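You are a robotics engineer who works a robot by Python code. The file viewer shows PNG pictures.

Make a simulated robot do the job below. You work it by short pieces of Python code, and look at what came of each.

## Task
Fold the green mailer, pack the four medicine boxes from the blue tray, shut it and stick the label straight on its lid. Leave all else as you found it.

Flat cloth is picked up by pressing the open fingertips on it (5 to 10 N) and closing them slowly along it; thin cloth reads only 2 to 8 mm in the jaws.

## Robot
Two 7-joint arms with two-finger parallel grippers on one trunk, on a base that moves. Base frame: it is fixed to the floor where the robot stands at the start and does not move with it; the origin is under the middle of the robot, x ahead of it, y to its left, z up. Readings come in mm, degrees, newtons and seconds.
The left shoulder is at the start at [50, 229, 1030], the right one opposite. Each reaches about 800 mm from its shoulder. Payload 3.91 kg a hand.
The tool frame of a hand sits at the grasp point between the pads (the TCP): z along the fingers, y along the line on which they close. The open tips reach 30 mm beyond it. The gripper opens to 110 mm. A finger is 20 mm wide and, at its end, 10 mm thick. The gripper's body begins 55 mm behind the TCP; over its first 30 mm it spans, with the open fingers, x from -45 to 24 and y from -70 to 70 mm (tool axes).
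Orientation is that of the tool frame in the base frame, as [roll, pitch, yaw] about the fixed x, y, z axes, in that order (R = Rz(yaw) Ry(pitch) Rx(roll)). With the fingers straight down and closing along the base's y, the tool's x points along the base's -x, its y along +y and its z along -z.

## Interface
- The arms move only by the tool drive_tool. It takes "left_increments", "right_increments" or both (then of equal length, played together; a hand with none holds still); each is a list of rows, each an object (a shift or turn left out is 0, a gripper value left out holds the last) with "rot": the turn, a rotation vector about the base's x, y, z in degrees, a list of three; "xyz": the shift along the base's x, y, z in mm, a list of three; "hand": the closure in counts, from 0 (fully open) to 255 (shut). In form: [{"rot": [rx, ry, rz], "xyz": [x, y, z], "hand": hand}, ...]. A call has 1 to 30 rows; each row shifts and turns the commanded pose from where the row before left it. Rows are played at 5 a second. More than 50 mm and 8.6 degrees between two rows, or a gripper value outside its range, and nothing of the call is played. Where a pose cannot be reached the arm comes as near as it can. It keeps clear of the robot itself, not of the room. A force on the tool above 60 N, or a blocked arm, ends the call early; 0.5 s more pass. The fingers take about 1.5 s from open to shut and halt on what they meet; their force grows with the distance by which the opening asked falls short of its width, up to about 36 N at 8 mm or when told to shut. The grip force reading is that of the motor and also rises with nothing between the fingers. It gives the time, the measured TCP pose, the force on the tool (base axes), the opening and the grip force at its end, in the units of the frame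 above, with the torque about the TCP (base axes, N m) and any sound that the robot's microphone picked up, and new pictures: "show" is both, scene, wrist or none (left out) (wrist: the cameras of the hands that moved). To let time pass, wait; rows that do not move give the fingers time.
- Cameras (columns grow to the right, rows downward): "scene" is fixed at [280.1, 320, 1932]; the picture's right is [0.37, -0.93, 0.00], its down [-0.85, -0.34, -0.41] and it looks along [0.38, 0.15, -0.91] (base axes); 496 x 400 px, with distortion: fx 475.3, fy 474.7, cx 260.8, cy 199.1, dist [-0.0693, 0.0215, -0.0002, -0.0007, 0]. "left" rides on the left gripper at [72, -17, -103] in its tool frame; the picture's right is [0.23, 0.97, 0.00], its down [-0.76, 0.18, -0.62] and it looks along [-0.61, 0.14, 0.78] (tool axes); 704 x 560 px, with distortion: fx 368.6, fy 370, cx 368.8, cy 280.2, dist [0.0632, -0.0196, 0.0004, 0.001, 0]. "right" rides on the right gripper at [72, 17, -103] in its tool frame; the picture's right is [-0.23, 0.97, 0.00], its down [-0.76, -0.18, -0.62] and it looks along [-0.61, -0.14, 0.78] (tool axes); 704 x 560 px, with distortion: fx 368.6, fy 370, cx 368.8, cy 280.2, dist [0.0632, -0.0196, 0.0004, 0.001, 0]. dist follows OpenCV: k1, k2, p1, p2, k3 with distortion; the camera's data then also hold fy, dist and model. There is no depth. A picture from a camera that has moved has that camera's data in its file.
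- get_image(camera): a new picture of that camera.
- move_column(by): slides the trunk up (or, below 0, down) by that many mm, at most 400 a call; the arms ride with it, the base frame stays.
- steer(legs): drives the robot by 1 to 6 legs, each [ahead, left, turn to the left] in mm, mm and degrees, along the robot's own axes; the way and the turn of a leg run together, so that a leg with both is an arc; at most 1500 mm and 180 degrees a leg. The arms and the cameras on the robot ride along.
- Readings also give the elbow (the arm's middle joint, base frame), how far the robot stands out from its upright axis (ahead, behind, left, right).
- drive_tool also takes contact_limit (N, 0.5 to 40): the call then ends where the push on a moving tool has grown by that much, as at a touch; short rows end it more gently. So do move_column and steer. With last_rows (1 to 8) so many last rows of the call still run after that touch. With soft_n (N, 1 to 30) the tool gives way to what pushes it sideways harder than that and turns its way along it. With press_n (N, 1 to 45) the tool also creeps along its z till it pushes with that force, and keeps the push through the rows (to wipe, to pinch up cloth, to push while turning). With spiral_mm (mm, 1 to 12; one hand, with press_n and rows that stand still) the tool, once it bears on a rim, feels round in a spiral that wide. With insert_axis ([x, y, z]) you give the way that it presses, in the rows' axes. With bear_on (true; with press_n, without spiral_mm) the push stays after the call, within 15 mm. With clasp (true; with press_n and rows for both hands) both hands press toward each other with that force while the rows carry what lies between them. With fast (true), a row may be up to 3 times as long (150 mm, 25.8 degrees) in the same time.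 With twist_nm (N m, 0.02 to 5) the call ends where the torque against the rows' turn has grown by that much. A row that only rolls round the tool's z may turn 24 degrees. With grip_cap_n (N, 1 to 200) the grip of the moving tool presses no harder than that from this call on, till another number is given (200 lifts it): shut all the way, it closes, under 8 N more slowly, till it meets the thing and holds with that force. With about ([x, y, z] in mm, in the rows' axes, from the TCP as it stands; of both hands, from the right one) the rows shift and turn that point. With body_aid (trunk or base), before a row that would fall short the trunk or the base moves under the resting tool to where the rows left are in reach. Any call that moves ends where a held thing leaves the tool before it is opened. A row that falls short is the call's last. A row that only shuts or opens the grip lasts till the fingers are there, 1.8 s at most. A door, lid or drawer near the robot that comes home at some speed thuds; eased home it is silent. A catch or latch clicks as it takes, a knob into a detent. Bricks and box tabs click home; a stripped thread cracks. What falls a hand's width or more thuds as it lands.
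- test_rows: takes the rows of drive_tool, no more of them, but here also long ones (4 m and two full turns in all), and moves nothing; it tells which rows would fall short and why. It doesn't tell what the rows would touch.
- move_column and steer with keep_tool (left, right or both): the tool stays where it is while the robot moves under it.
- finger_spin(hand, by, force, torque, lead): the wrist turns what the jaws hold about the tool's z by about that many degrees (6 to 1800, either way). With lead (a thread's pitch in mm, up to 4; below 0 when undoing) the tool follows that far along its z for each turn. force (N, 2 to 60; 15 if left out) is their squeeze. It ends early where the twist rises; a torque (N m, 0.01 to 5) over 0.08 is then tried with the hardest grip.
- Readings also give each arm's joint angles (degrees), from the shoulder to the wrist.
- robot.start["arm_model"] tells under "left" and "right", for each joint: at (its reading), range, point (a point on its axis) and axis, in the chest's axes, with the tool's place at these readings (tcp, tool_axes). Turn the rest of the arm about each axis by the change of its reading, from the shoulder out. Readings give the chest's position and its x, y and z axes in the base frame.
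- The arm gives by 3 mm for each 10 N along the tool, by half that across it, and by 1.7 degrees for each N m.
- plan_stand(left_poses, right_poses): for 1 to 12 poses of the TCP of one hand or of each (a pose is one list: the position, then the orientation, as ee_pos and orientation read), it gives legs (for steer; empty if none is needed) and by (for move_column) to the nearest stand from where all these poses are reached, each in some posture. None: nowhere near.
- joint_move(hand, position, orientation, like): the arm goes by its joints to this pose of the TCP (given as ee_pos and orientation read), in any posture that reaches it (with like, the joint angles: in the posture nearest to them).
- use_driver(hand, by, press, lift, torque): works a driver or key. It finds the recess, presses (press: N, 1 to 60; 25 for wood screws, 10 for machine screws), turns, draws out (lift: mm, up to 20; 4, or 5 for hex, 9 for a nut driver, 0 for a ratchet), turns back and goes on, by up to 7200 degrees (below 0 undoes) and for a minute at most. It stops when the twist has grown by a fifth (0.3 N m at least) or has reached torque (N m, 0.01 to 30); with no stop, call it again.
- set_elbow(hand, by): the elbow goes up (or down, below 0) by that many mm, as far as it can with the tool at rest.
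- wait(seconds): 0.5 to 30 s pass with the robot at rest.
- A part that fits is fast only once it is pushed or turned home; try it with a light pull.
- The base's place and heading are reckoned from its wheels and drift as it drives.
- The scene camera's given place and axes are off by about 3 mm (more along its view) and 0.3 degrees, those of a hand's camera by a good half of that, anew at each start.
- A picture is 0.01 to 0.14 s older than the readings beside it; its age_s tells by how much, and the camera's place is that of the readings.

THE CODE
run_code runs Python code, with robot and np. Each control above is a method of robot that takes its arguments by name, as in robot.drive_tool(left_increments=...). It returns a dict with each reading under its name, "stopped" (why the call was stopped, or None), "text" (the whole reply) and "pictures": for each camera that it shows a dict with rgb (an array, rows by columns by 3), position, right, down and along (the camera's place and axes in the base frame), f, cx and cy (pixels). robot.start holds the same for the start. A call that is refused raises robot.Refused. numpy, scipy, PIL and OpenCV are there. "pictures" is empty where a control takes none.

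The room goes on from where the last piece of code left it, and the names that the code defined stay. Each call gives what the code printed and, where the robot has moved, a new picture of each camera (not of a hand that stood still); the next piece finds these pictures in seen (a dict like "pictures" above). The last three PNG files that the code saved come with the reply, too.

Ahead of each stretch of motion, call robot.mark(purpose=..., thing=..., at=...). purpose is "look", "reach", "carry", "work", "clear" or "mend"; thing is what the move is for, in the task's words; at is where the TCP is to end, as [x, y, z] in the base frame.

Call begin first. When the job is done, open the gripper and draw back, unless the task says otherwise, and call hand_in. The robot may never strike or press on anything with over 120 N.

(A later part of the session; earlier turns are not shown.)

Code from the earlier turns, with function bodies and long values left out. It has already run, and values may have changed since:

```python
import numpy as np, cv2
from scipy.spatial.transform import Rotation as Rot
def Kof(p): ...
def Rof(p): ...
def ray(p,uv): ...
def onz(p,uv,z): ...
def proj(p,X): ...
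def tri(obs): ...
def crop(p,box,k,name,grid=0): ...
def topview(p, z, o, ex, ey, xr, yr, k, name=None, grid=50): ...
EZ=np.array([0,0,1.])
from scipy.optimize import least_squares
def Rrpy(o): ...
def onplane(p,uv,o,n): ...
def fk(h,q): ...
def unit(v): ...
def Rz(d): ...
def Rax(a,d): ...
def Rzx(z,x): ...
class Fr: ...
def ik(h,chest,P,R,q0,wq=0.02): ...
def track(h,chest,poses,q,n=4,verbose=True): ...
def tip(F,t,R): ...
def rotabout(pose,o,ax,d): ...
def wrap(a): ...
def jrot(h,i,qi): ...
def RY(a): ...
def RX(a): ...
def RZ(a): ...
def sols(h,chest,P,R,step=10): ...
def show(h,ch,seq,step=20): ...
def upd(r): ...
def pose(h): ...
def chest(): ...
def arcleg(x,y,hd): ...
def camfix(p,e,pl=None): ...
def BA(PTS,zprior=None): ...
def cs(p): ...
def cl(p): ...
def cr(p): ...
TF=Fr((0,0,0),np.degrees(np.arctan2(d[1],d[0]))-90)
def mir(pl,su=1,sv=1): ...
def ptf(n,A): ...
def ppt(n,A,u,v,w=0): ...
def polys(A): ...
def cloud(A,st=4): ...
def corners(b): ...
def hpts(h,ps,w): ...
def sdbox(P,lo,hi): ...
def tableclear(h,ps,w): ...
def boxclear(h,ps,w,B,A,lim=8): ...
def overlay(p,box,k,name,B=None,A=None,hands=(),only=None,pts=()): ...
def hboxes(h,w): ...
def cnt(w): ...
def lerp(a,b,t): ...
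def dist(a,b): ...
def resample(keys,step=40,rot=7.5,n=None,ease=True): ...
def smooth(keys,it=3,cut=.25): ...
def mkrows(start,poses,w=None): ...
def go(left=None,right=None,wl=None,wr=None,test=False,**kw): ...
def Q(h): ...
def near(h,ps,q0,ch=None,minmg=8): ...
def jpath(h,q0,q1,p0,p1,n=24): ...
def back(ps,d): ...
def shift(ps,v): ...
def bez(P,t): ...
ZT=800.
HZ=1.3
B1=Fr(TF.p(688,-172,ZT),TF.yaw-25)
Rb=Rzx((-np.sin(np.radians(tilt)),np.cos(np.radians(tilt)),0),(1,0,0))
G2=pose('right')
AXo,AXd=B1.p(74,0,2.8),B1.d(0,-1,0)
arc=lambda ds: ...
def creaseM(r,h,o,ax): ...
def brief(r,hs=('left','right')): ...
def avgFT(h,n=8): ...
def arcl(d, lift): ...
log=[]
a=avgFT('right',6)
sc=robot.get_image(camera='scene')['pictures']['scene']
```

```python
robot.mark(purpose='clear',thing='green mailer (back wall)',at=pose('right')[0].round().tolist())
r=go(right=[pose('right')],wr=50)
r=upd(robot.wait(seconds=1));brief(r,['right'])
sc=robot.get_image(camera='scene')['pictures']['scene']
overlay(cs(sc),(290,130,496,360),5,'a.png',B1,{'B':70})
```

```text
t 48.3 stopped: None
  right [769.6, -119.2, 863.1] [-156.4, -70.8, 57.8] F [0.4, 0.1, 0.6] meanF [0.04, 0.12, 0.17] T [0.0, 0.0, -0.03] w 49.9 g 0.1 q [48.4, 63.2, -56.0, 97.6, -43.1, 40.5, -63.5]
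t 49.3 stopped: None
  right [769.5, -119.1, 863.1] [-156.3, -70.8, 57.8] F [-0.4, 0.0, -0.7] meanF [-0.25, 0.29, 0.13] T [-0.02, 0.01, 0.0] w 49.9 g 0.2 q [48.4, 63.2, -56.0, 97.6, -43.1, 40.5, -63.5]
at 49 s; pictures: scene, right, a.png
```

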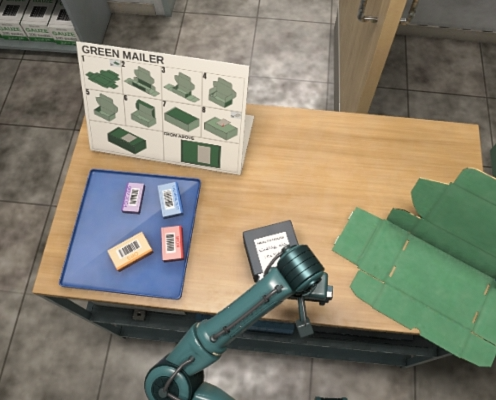

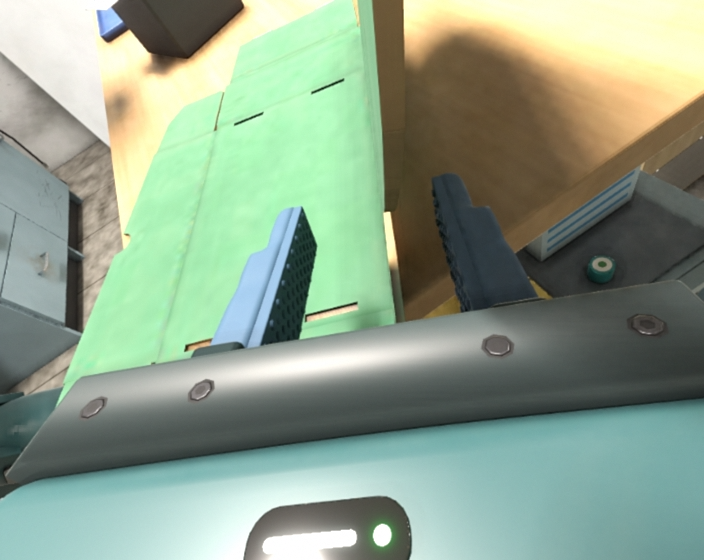

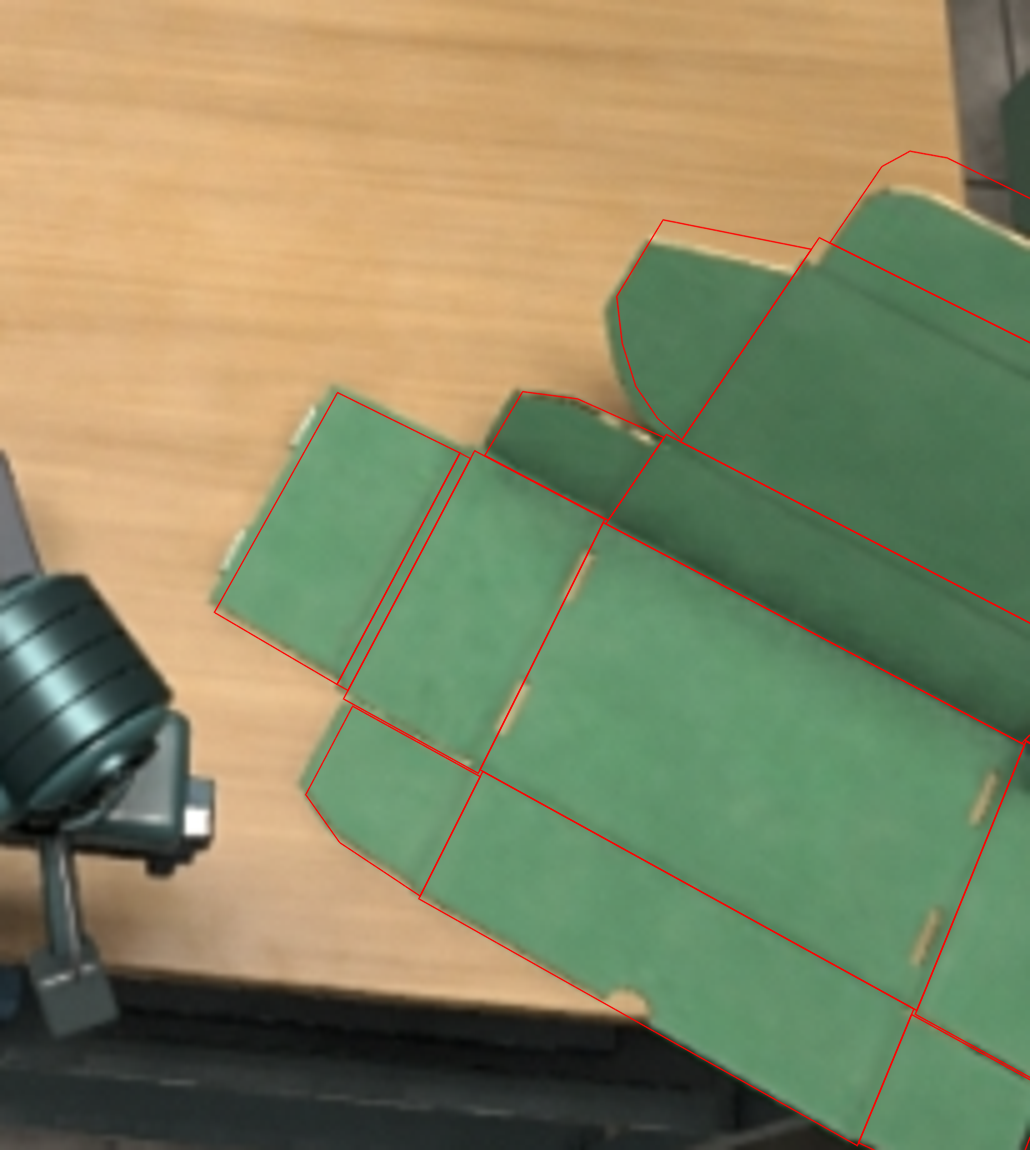

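```python
def snap(*cams,n=1):
    out=[]
    for c in cams:
        ps=[robot.get_image(camera=c)['pictures'][c] for _ in range(n)]
        p=dict(ps[0]);p['rgb']=np.mean([x['rgb'] for x in ps],0).round().astype(np.uint8)
        out.append({'scene':cs,'left':cl,'right':cr}[c](p))
    return out if len(out)>1 else out[0]
sa=snap('scene',n=3)
r=upd(robot.wait(seconds=15))
sb,rb=snap('scene','right',n=3)
def fitbox(B,A,obs,free=(),fixpose=False):
    # obs: (picture,panel,u,v,pixel[,w])
    def un(x): 
        A2=dict(A);A2.update(zip(free,x[3:]));return Fr(B.o+[x[0],x[1],0],B.yaw+x[2]),A2
    def f(x):
        F,A2=un(x)
        return np.concatenate([proj(o[0],F.p(ppt(o[1],A2,o[2],o[3],o[5] if len(o)>5 else 0)))-o[4] for o in obs]+[x[:3]*(10 if fixpose else .01),.002*(x[3:]-[A.get(k,0) for k in free])])
    o=least_squares(f,np.r_[0,0,0,[A.get(k,0) for k in free]].astype(float));F,A2=un(o.x)
    print('shift',B.inv(F.o)[:2],'yaw',round(o.x[2],2),{k:round(float(A2[k]),1) for k in free},'res',o.fun[:2*len(obs)].round(1))
    return F,A2
crop(sa,(380,150,496,260),9,'a.png',10);crop(sb,(380,150,496,260),9,'b.png',10)
crop(rb,(100,0,420,360),3.5,'c.png',20)
```

```text
at 64 s; pictures: scene, a.png, b.png, c.png
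```

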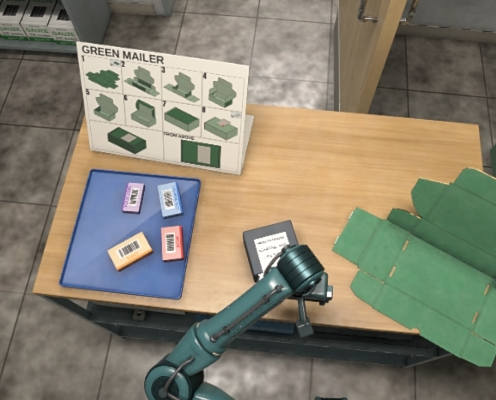

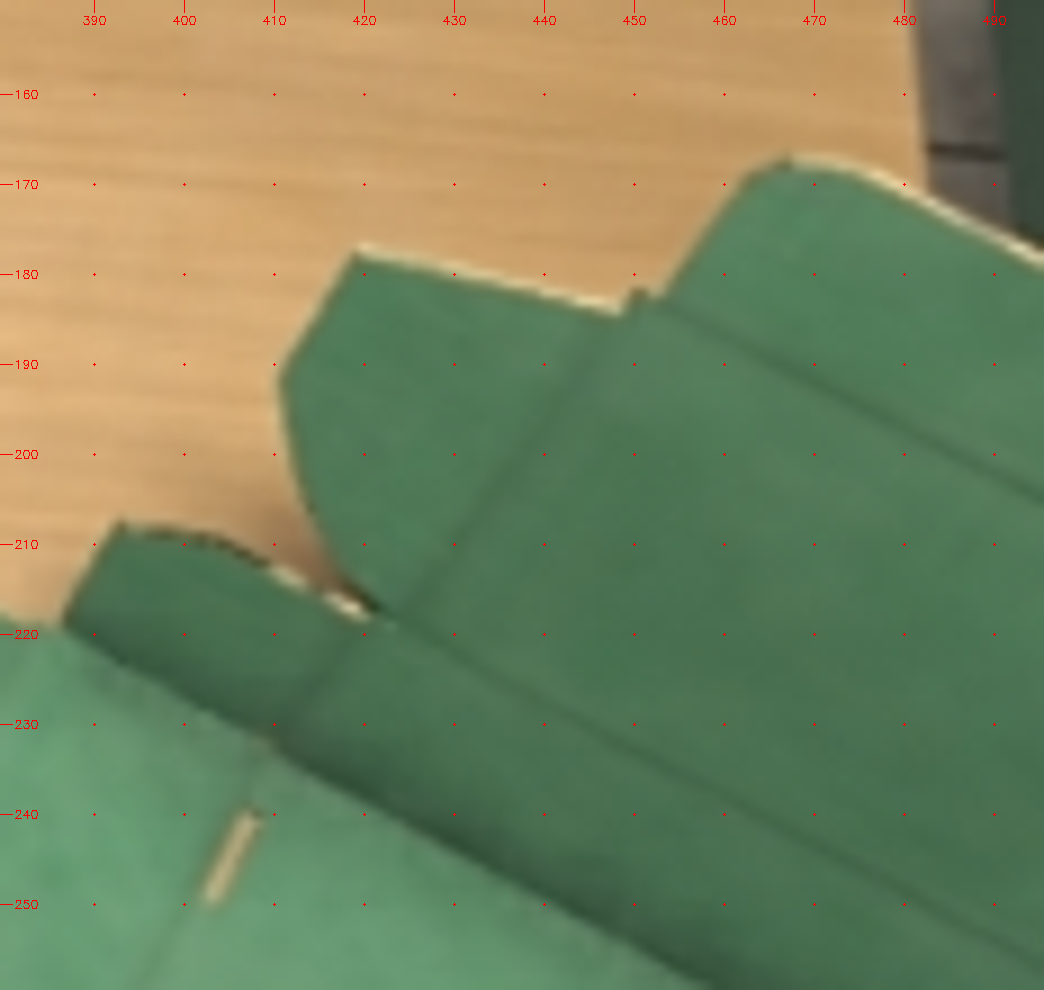

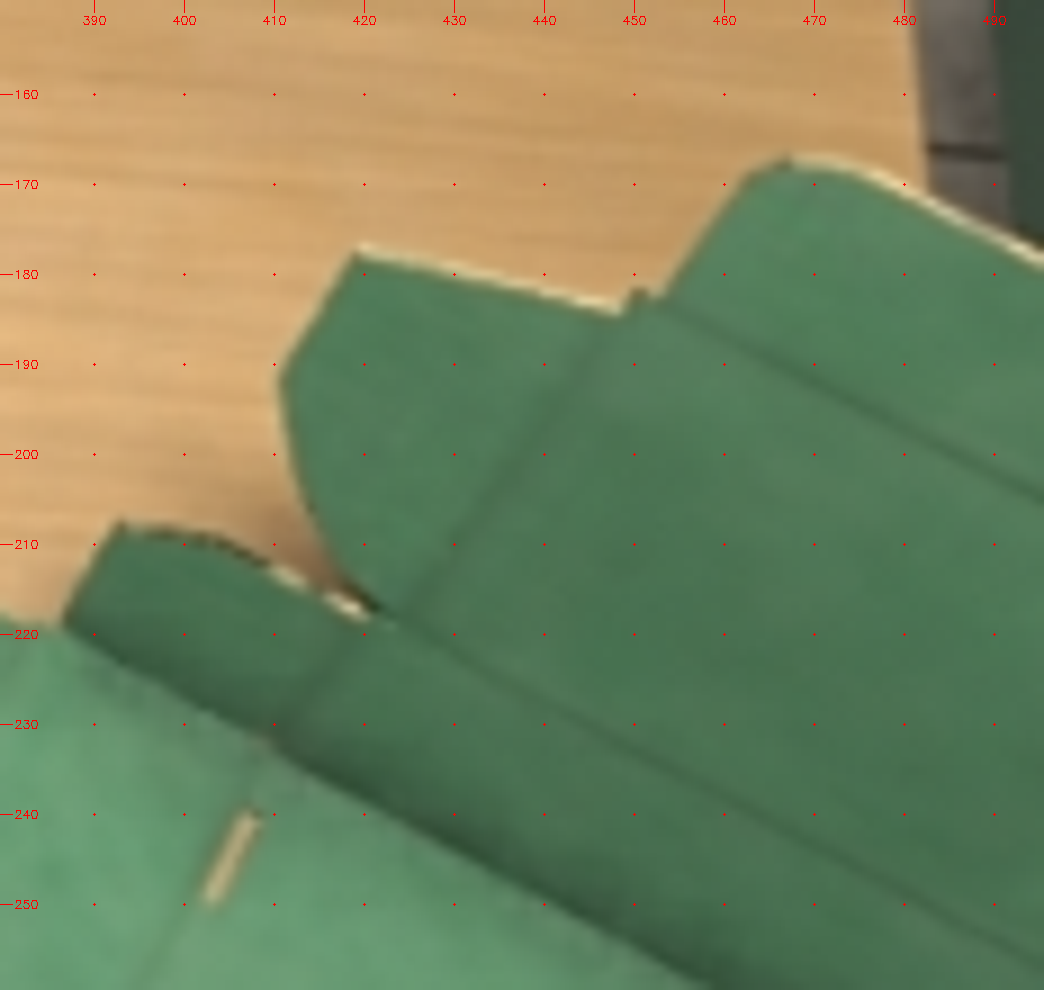

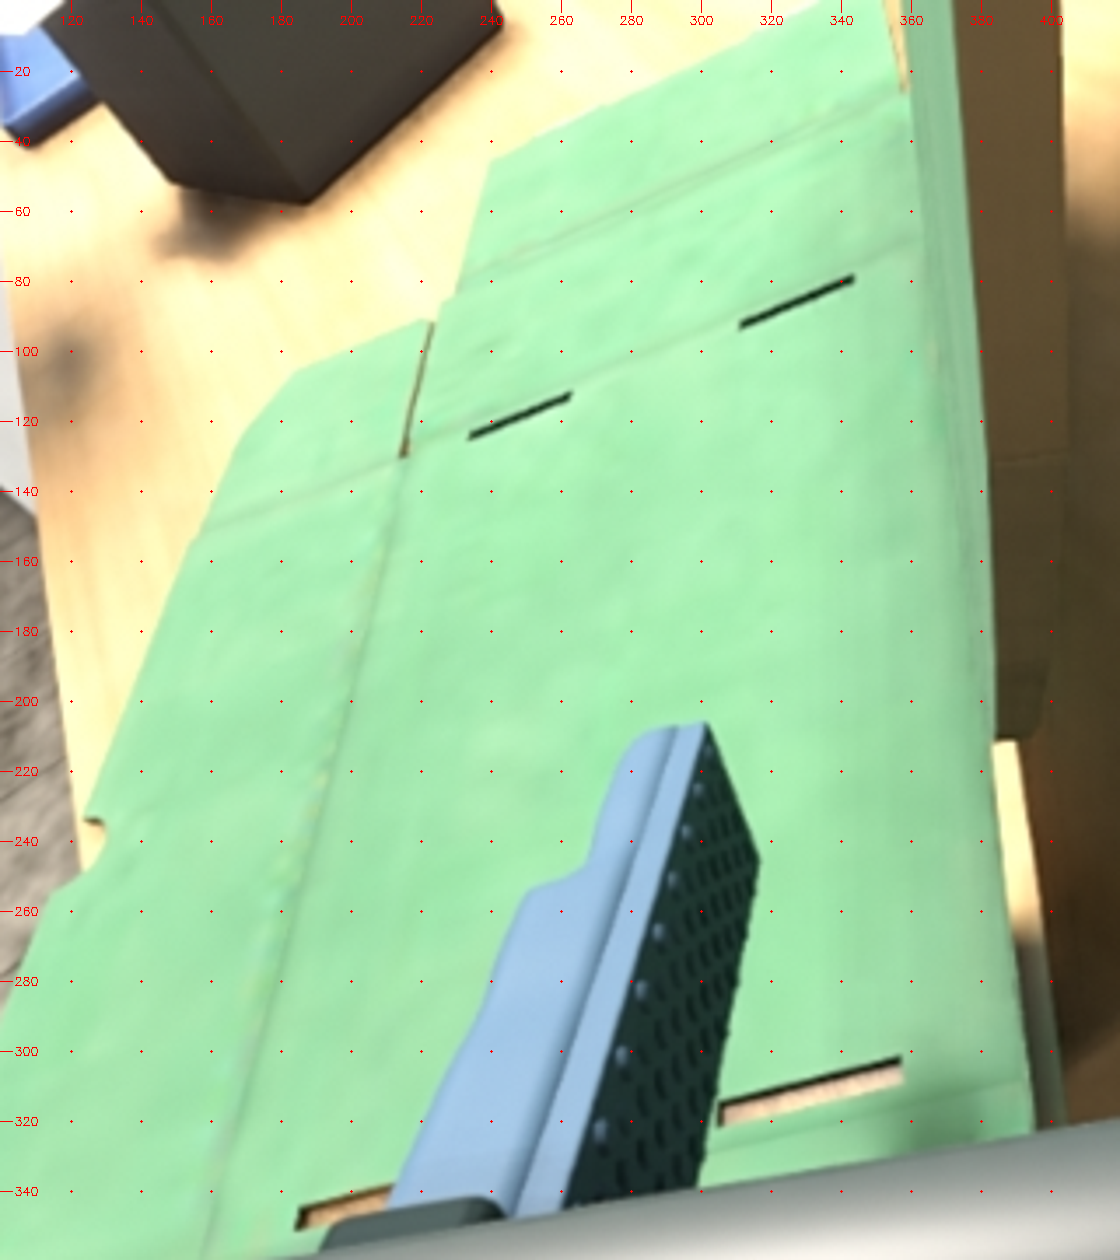

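```python
obs=[(rb,'base',55,-106.5,(357,301.5),1.3),(rb,'base',23,-106.5,(305,314.5),1.3),(rb,'base',-55,-106.5,(185,345.5),1.3),
(rb,'base',55,111.5,(343.5,78.5),1.3),(rb,'base',23,111.5,(311,92),1.3),(rb,'base',-23,111.5,(263,111.7),1.3),(rb,'base',-55,111.5,(233.7,124),1.3),
(rb,'iL',-69,262,(240,45.5),1.3),(rb,'F',-145.5,11,(124,233),1.3),
(sb,'dL',261,166.5,(419,177.3)),(sb,'dL',209,166.5,(410.5,191.5)),(sb,'eBL',128,181.5,(392.7,207.3)),(sb,'lid',290.5,105,(450.3,182))]
B2,A=fitbox(B1,{'B':74},obs,['B'])
overlay(sb,(290,130,496,380),5,'a.png',B2,A)
```

```text
shift [1.69 6.43] yaw -0.74 {'B': 76.5} res [-0.5 -0.4 -2.2 -0.1  0.9 -1.9  1.2  1.5 -0.1  2.1  2.1  1.2  1.2  1.1  1.2  3.8  1.3  1.9 -1.  -0.6 -1.  -1.  -0.8 -0.3 -1.3 -0.3]
at 64 s; pictures: a.png
```

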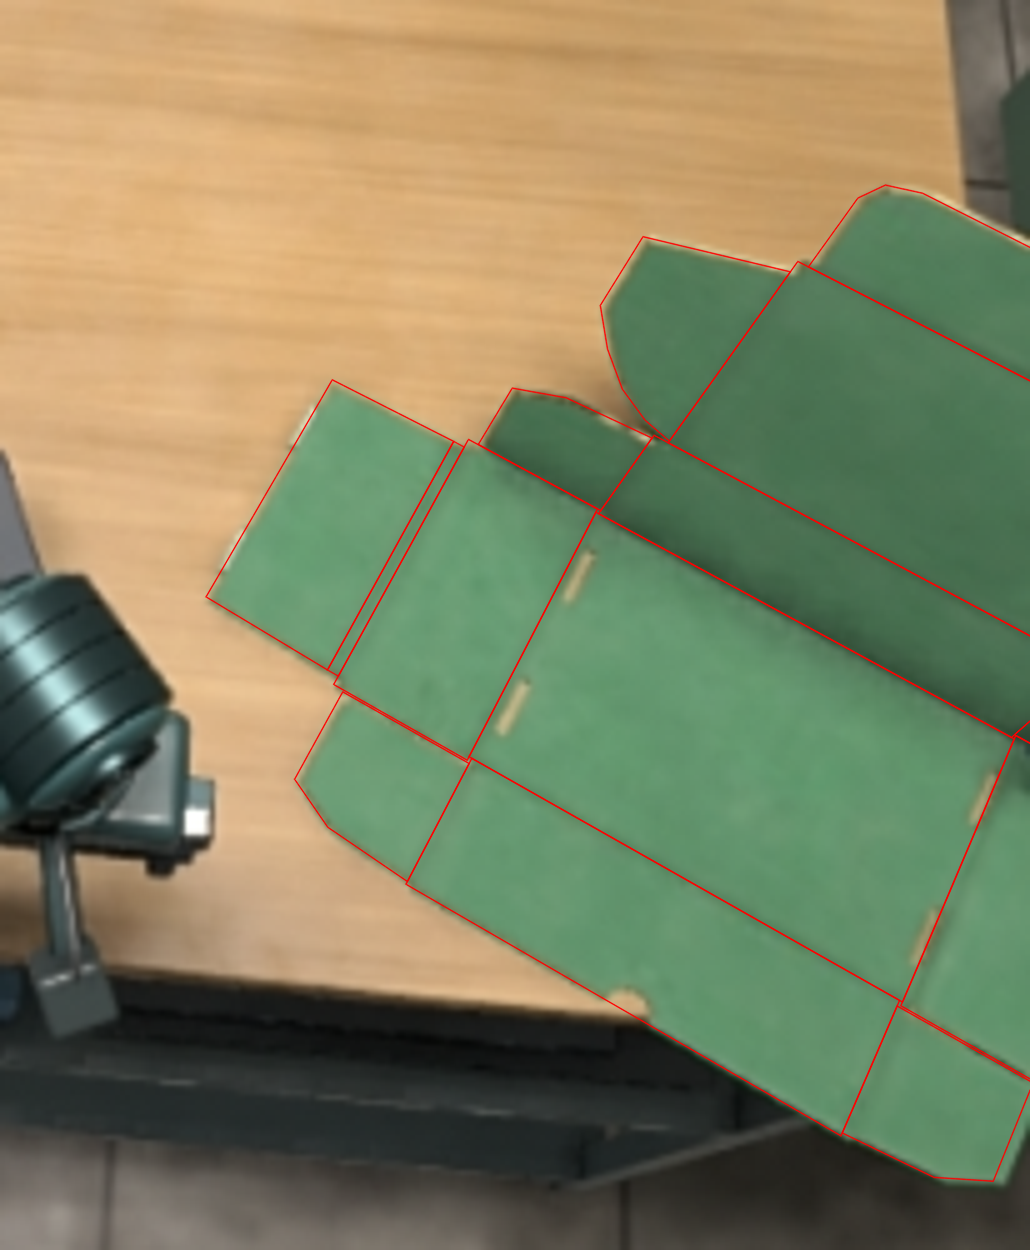

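```python
CMD={}
def go(left=None,right=None,wl=None,wr=None,test=False,cmd=False,**kw):
    a={};ends={}
    for h,ps,w in (('left',left,wl),('right',right,wr)):
        if ps is not None:
            a[h+'_increments']=mkrows(CMD[h] if cmd and h in CMD else pose(h),ps,w);ends[h]=ps[-1]
    n=max(len(v) for v in a.values())
    for v in a.values(): v+= [{'xyz':[0,0,0]} for _ in range(n-len(v))]
    if test:
        r=robot.test_rows(**a);print(n,'rows;',r['text']);return 'every row is in reach' in r['text']
    r=upd(robot.drive_tool(**a,**kw));brief(r,list(ends))
    for h in ends:
        CMD[h]=pose(h) if r['stopped'] else ends[h]
        print('  ',h,'off target',(pose(h)[0]-ends[h][0]).round(1),'%.1f deg'%dist(pose(h),ends[h])[1])
    return r
B2=Fr(B1.p(1.2,5,0),B1.yaw-0.5)
Gf=tip(B2,(127,-102,HZ),Rb)
G3=rotabout(Gf,B2.p(74,0,HZ),B2.d(0,-1,0),76.3)
print(dist(pose('right'),G3),B2.inv(G3[0]),B2.inv(pose('right')[0]))
robot.mark(purpose='reach',thing='green mailer (back wall)',at=G3[0].round().tolist())
r=go(right=[lerp(pose('right'),G3,.5),G3,G3],wr=[35,22,0])
```

```text
(np.float64(6.5496980879136455), np.float64(6.115685229537437)) [  88.75 -130.53   61.8 ] [  82.32 -130.17   63.  ]
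t 66.3 stopped: None
  right [777.7, -119.2, 860.0] [-140.5, -67.0, 42.9] F [0.3, 0.1, 0.2] meanF None T [-0.01, -0.01, -0.01] w 2.3 g 35.6 q [49.6, 61.6, -56.8, 94.0, -41.4, 44.1, -59.3]
   right off target [ 1.9  1.4 -1.8] 0.7 deg
at 66 s; pictures: scene, right
```

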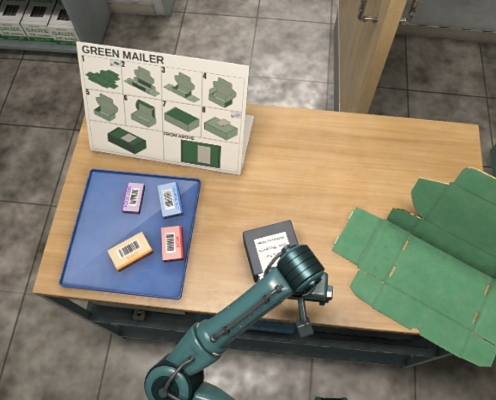

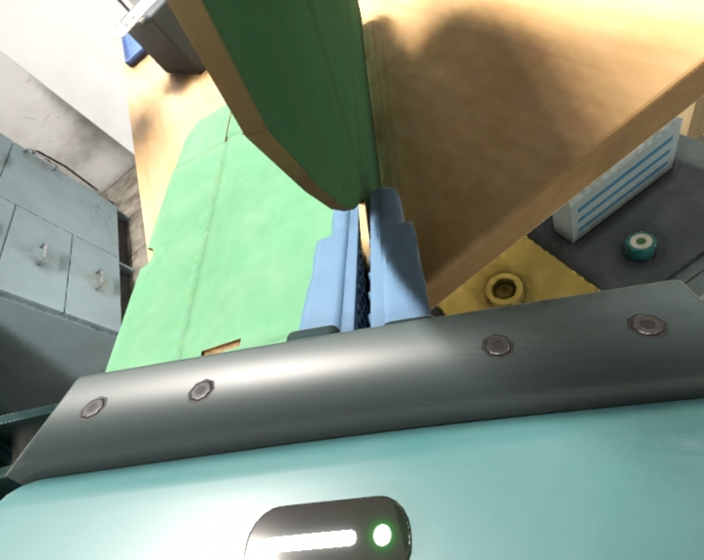

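```python
CUM={};OFF={}
def base(h):
    if h not in CUM: CUM[h]=pose(h);OFF[h]=[(np.zeros(3),np.zeros(3))]
    o=OFF[h][-5:];return CUM[h][0]+np.mean([x[0] for x in o],0),Rot.from_rotvec(np.mean([x[1] for x in o],0)).as_matrix()@CUM[h][1]
def go(left=None,right=None,wl=None,wr=None,test=False,**kw):
    a={};ends={}
    for h,ps,w in (('left',left,wl),('right',right,wr)):
        if ps is not None:
            a[h+'_increments']=mkrows(base(h),ps,w);ends[h]=ps[-1]
    n=max(len(v) for v in a.values())
    for v in a.values(): v+= [{'xyz':[0,0,0]} for _ in range(n-len(v))]
    if test:
        r=robot.test_rows(**a);print(n,'rows;',r['text']);return 'every row is in reach' in r['text']
    r=upd(robot.drive_tool(**a,**kw));brief(r,list(ends))
    for h in ends:
        d=dist(pose(h),ends[h])
        if r['stopped'] or 'press_n' in kw or 'soft_n' in kw or d[0]>12: CUM.pop(h,None)
        else:
            p,R=CUM[h]
            for x in a[h+'_increments']: p=p+np.array(x['xyz']);R=Rot.from_rotvec(np.radians(x.get('rot',[0,0,0]))).as_matrix()@R
            CUM[h]=(p,R)
            if np.linalg.norm(r[h+'_wrist_force'])<2.5: OFF[h].append((pose(h)[0]-p,Rot.from_matrix(pose(h)[1]@R.T).as_rotvec()))
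        print('  ',h,'off target',(pose(h)[0]-ends[h][0]).round(1),'%.1f deg'%d[1])
    return r
P,R=pose('right');n=R[:,1]*np.sign(R[:,1]@B2.d(1,0,0))
vdir=unit(np.cross(EZ,n));ang=90+np.degrees(np.arcsin(n[2]));udir=np.cross(vdir,EZ)
c0=P+udir*((P-[P[0],P[1],ZT+HZ])@n)/(udir@n);c0[2]=ZT
yaw=np.degrees(np.arctan2(udir[1],udir[0]));o=c0-74*udir;o=o+vdir*((B2.o-o)@vdir)
B2h=Fr(o,yaw);print(ang,yaw,B2.yaw,B2.inv(o))
Gin=(B2h.inv(P),B2h.R.T@R)
def wallpose(F,d,lift=1.5):
    p,Rr=rotabout(Gin,np.array([74,0,HZ]),np.array([0,-1.,0]),d-ang);return F.pose(p+[0,0,lift],Rr)
def flerp(Fa,Fb,t): t=np.clip(t,0,1);return Fr(Fa.o+(Fb.o-Fa.o)*t,Fa.yaw+(Fb.yaw-Fa.yaw)*t)
ta=TF.inv(B2h.o);print(ta)
Bs=Fr(TF.p(ta[0],-232,ZT),B2h.yaw)
ds=[80,87,95,103,111,119,127,134,141,146,150]
up=[wallpose(flerp(B2h,Bs,(d-76)/55),d) for d in ds]
print([round(tableclear('right',x,2.5)) for x in up],TF.inv(Bs.p(-76,-114,0)))
B3=Fr(TF.p(665,-125,ZT),TF.yaw-15)
ds2=[146,139,132,125,118,111,104,98,93,90,88]
dn=[wallpose(flerp(Bs,B3,t),d) for d,t in zip(ds2,[0,0,.03,.12,.25,.4,.55,.7,.85,.96,1])]
print([round(tableclear('right',x,2.5)) for x in dn])
go(right=up+dn,test=True)
```

```text
75.6091288677704 -9.90856798348756 -9.959746185544745 [1.24 0.   0.  ]
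[ 692.32 -168.51  800.  ]
[42, 45, 44, 43, 43, 44, 46, 46, 41, 37, 34] [ 574.71 -302.28  800.  ]
[37, 43, 45, 41, 38, 38, 41, 43, 44, 45, 44]
22 rows; every row is in reach
at 66 s; pictures: scene
```

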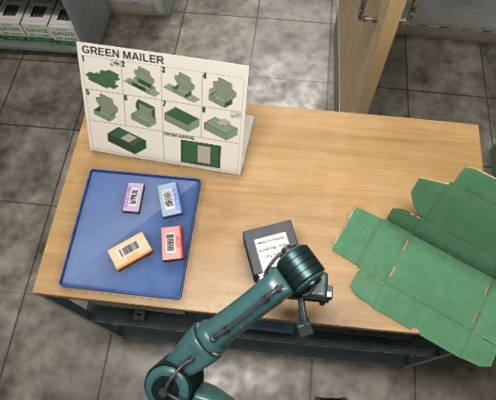

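```python
Bs=Fr(TF.p(ta[0],-236,ZT),B2h.yaw)
up=[wallpose(flerp(B2h,Bs,(d-76)/55),d) for d in ds]
robot.mark(purpose='work',thing='green mailer (set the back wall crease)',at=up[-1][0].round().tolist())
r=go(right=up[:8])
r=go(right=up[8:],contact_limit=9)
a=avgFT('right',6);print(creaseM(a,'right',Bs.p(74,0,HZ),Bs.d(0,-1,0)))
```

```text
t 68.3 stopped: None
  right [738.9, -176.8, 845.0] [107.6, -43.0, 145.0] F [0.3, 0.5, 0.6] meanF None T [-0.08, 0.11, -0.01] w 2.3 g 35.9 q [12.4, 73.6, -29.5, 111.8, -33.6, 22.5, -127.6]
   right off target [-0.6 -2.4 -1.4] 0.2 deg
t 69.6 stopped: stopped in row 3 (right hand): the force on the tool changed by as much as was asked; the commanded pose now lies on the row's line, as far along as the tool got
  right [732.0, -173.9, 843.5] [103.8, -36.9, 147.8] F [-0.4, 0.1, 4.9] meanF None T [0.02, 0.53, 0.01] w 2.6 g 35.7 q [7.4, 72.3, -25.6, 113.0, -31.2, 20.7, -138.1]
  >> stopped in row 3 (right hand): the force on the tool changed by as much as was asked; the commanded pose now lies on the row's line, as far along as the tool got
   right off target [ 2.8 -1.3 10.4] 9.1 deg
F [ 0.06 -0.09  4.47] [0.13 0.47 0.27] T [0.057, 0.52, 0.008] [0.018, 0.012, 0.024] 72.6
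-0.7469339673584794
at 73 s; pictures: scene, right
```

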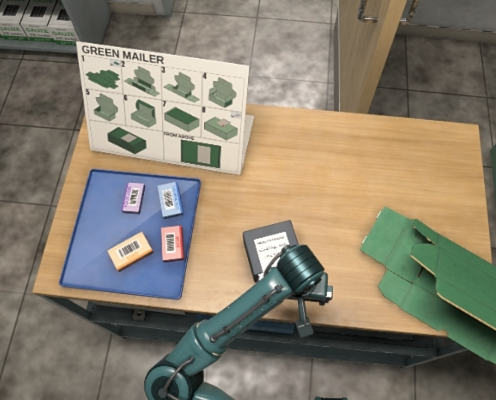

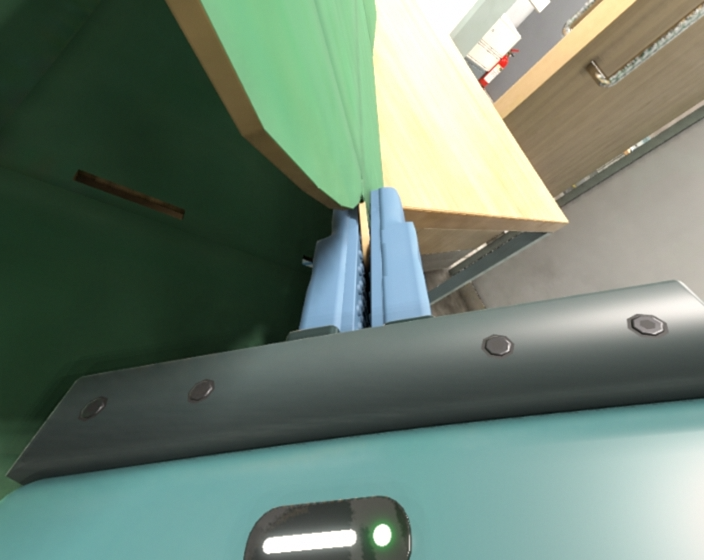

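```python
sb,rb=snap('scene','right',n=3)
P,R=pose('right');n=R[:,1]*np.sign(R[:,1]@EZ);print(90+np.degrees(np.arcsin(n[2])),Bs.inv(P),Bs.inv(wallpose(Bs,141)[0]))
overlay(sb,(340,180,496,380),6,'a.png',Bs,{'B':140})
rb2=dict(rb);rb2['rgb']=(255*(rb['rgb']/255.)**.5).astype(np.uint8)
overlay(rb2,(0,0,704,400),2,'b.png',Bs,{'B':140})
```

```text
140.98060849500754 [  24.34 -129.66   43.5 ] [  26.9  -128.93   40.94]
at 73 s; pictures: a.png, b.png
```

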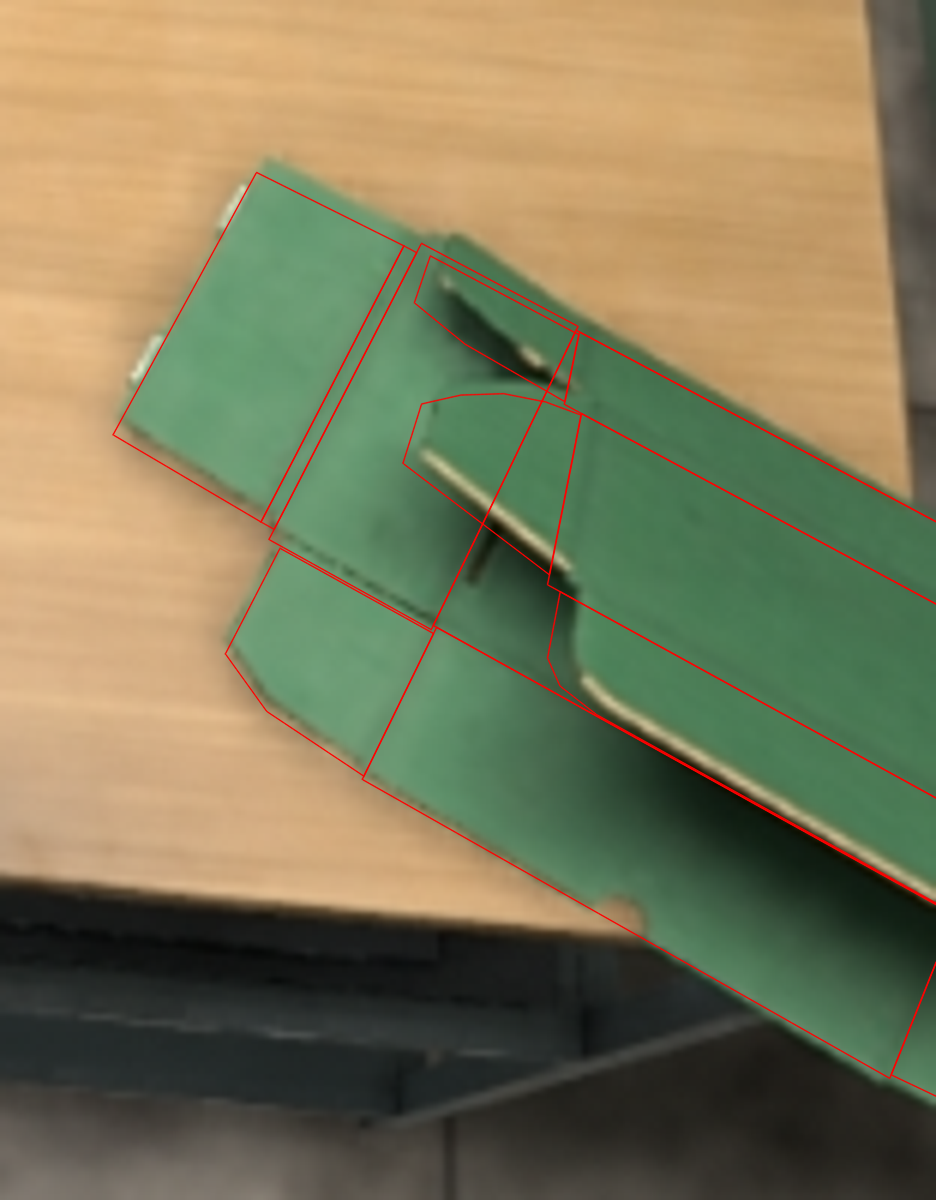

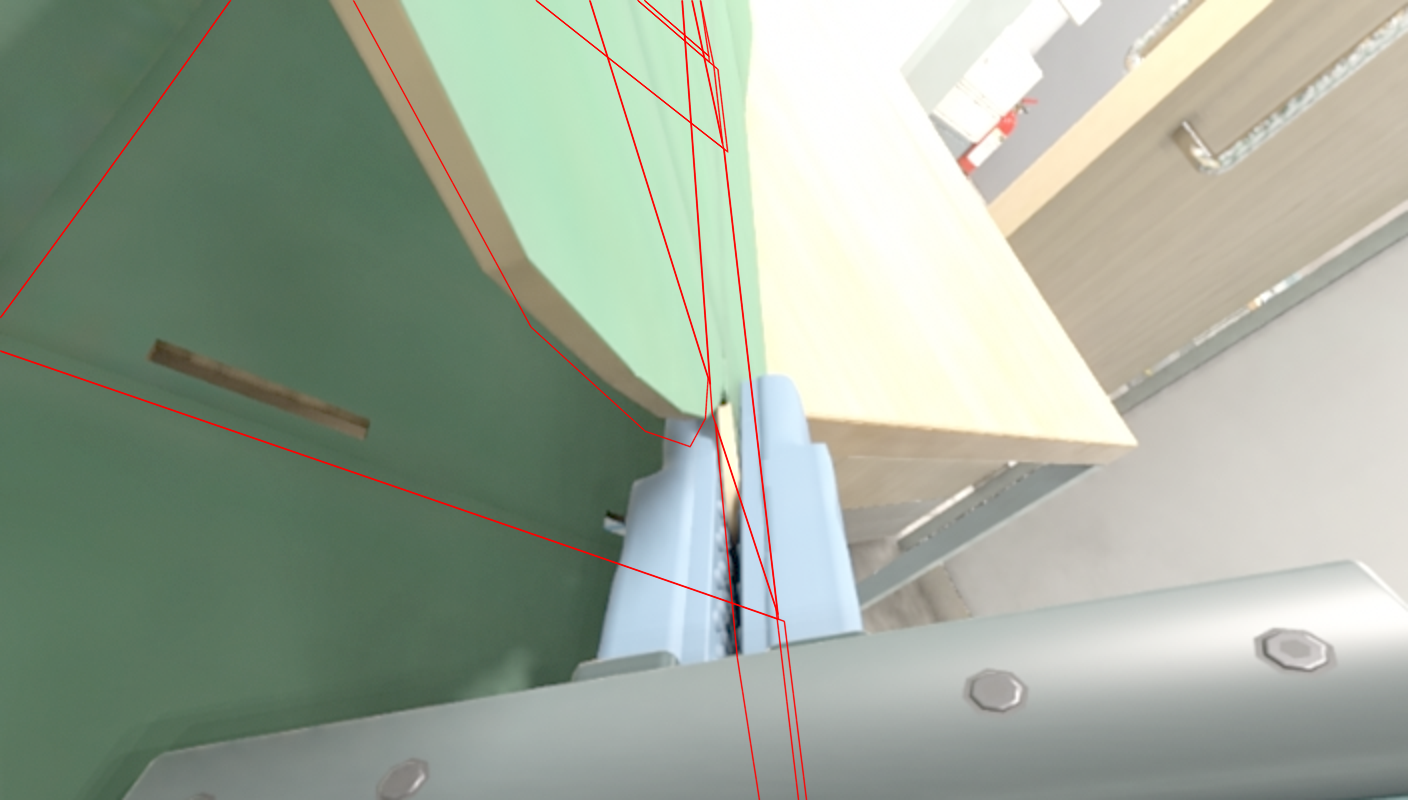

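```python
for i in range(3):
    r=upd(robot.wait(seconds=10));print(r['time_s'],r['right_mean force'],r['right_ft_torque'],r['right_opening'],r['right_ee_pos'])
```

```text
82.6 [0.01, -0.13, 4.22] [0.11, 0.53, -0.02] 2.8 [731.9, -173.8, 843.6]
92.6 [-0.01, -0.07, 4.29] [0.06, 0.53, -0.04] 2.8 [731.9, -173.8, 843.6]
102.6 [-0.06, -0.05, 4.34] [0.06, 0.5, 0.01] 2.8 [731.9, -173.8, 843.6]
at 103 s; pictures: scene
```

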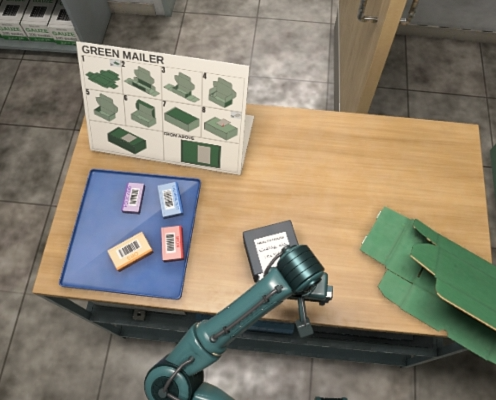

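```python
CUM['right']=wallpose(Bs,140.7);OFF['right']=[(np.zeros(3),np.zeros(3))]
ds2=[136,129,122,115,108,102,96,91,87,85]
dn=[wallpose(flerp(Bs,B3,t),d,2.5) for d,t in zip(ds2,[0,.04,.13,.26,.41,.56,.71,.86,.96,1])]
robot.mark(purpose='carry',thing='green mailer (back wall upright, box onto the bench)',at=dn[-1][0].round().tolist())
r=go(right=dn)
a=avgFT('right',8);print(creaseM(a,'right',B3.p(74,0,HZ),B3.d(0,-1,0)))
sb=snap('scene',n=3)
overlay(sb,(300,150,496,380),5,'a.png',B3,{'B':85})
```

```text
t 105.1 stopped: None
  right [753.5, -72.4, 864.6] [-167.4, -71.7, 78.3] F [-0.1, 0.2, -0.9] meanF None T [-0.13, -0.02, 0.04] w 2.3 g 35.9 q [52.2, 55.8, -58.3, 95.1, -46.2, 46.3, -66.6]
   right off target [-1.2 -2.   0.4] 1.1 deg
F [ 0.15 -0.02 -0.25] [0.26 0.25 0.22] T [-0.123, 0.035, 0.016] [0.022, 0.017, 0.012] 109.1
-0.046585787071139
at 109 s; pictures: scene, right, a.png
```

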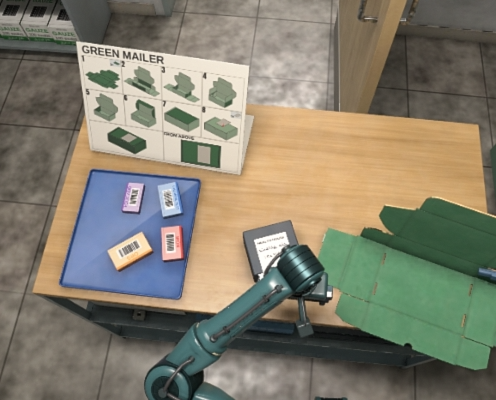

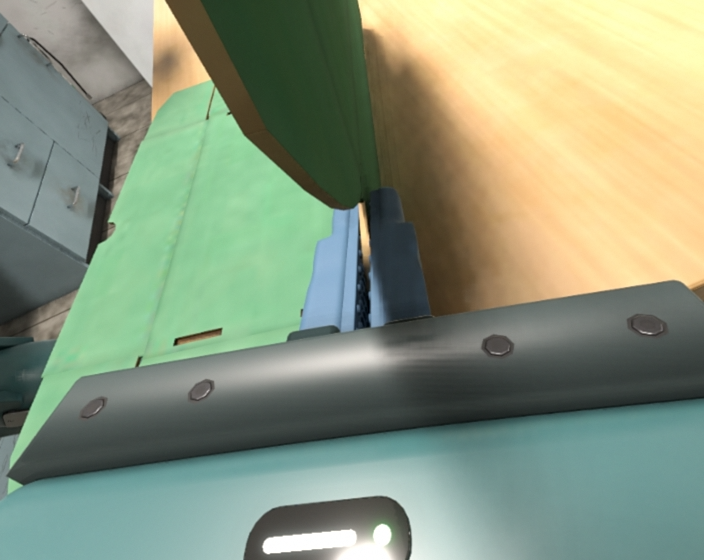

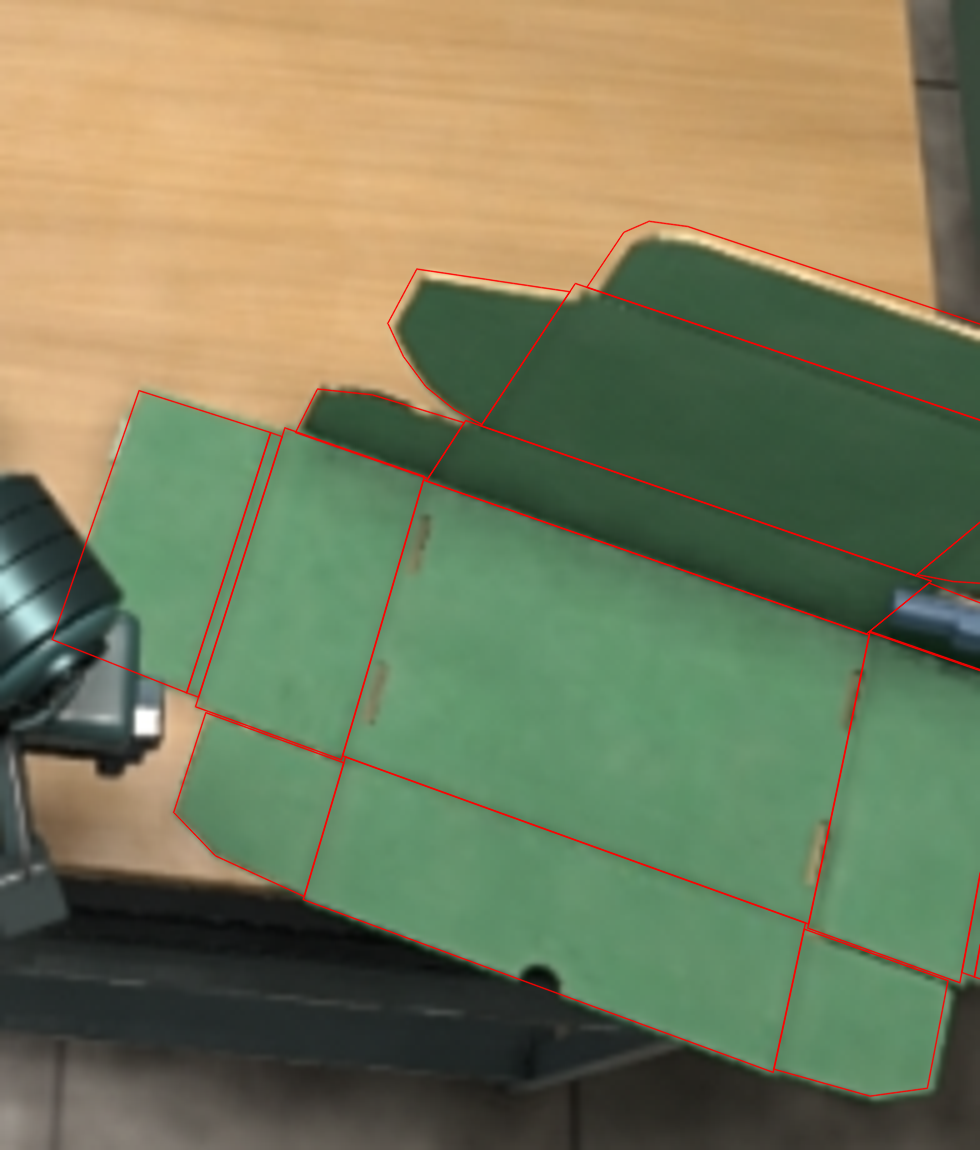

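```python
def onpanel(F,n,A,loc,lift=0):
    R,t=ptf(n,A);return F.pose(R@loc[0]+t+[0,0,lift],R@loc[1])
P,R=pose('right')
def wallframe(P,R,Bref,lift=0):
    n=R[:,1]*np.sign(R[:,1]@Bref.d(1,0,0));vdir=unit(np.cross(EZ,n));ang=90+np.degrees(np.arcsin(n[2]));udir=np.cross(vdir,EZ)
    c0=P+udir*((P-[P[0],P[1],ZT+HZ+lift])@n)/(udir@n);c0[2]=ZT
    o=c0-74*udir;o=o+vdir*((Bref.o-o)@vdir);return Fr(o,np.degrees(np.arctan2(udir[1],udir[0]))),ang
B3h,ang3=wallframe(P,R,Fr(B3.p(0,-2,0),B3.yaw),2.5);print(B3.inv(B3h.o),B3h.yaw-B3.yaw,ang3)
Ge=(np.array([124,-121,HZ])-30*Rb[:,2],Rb)
def dl(d): return -29*np.clip((d-112)/34,0,1)
seq=[]
for d in (77,90,110,125,135,142,150,153):
    A={'B':d,'eBR':dl(d)};ps=onpanel(B3h,'eBR',A,Ge);seq.append(ps)
    o=[x for x in sols('right',chest(),*ps,step=10) if -110<=x[0]<=-30 and x[1][5]>0]
    print(d,round(tableclear('right',ps,2.5)),[x for x in boxclear('right',ps,2.5,B3h,A,10) if 'eBR' not in x],max(o,key=lambda x:x[2])[1].round(0) if o else None)
go(right=resample([pose('right')]+seq),test=True)
```

```text
[ 0.18 -2.    0.  ] -0.04734838684659154 86.12375458596196
77 38 ['f+/B 6', 'f-/B 6'] [ 69.  59. -82.  89. -25.  48. -74.]
90 42 ['f+/B 6', 'f-/B 6'] [ 68.  62. -81.  96. -28.  41. -84.]
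110 35 ['f+/B 6', 'f-/B 6'] [  82.   67. -102.  106.  -11.   27. -118.]
125 29 ['f+/B 6', 'f-/B 6'] [  84.   66. -103.  105.  -19.   31. -126.]
135 25 ['f+/B 6', 'f-/B 6'] [  88.   65. -105.  106.  -29.   33. -127.]
142 22 ['f+/B 6', 'f-/B 6'] [  91.   64. -106.  107.  -38.   34. -125.]
150 18 ['f+/B 6', 'f-/B 6'] [  92.   65. -107.  110.  -48.   30. -124.]
153 16 ['f+/B 6', 'f-/B 6'] [  91.   65. -107.  112.  -51.   28. -124.]
14 rows; every row is in reach
at 109 s; pictures: scene
```

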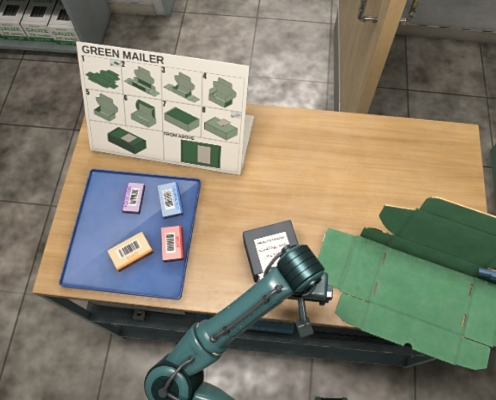

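```python
G4=onpanel(B3h,'eBR',{'B':77.5},Ge)
robot.mark(purpose='reach',thing='green mailer (back ear)',at=G4[0].round().tolist())
p0=base('right')
r=go(right=[p0,lerp(p0,G4,.35),lerp(p0,G4,.75),G4,G4],wr=[14,14,14,14,0])
P,R=pose('right');B4,ang4=wallframe(P,R,B3h);print(B3h.inv(B4.o),B4.yaw-B3h.yaw,ang4)
sb=snap('scene',n=3)
overlay(sb,(300,150,496,380),5,'a.png',B4,{'B':ang4})
```

```text
t 111.0 stopped: None
  right [760.7, -93.9, 859.1] [-144.6, -68.7, 56.9] F [-1.1, 0.0, -0.5] meanF None T [-0.01, 0.03, 0.02] w 2.2 g 35.8 q [51.9, 56.2, -57.5, 90.3, -41.6, 52.7, -64.2]
   right off target [-1.8 -0.9 -0.1] 0.5 deg
[-1.19  0.    0.  ] -0.08362612258718721 77.8527640370263
at 111 s; pictures: scene, right, a.png
```

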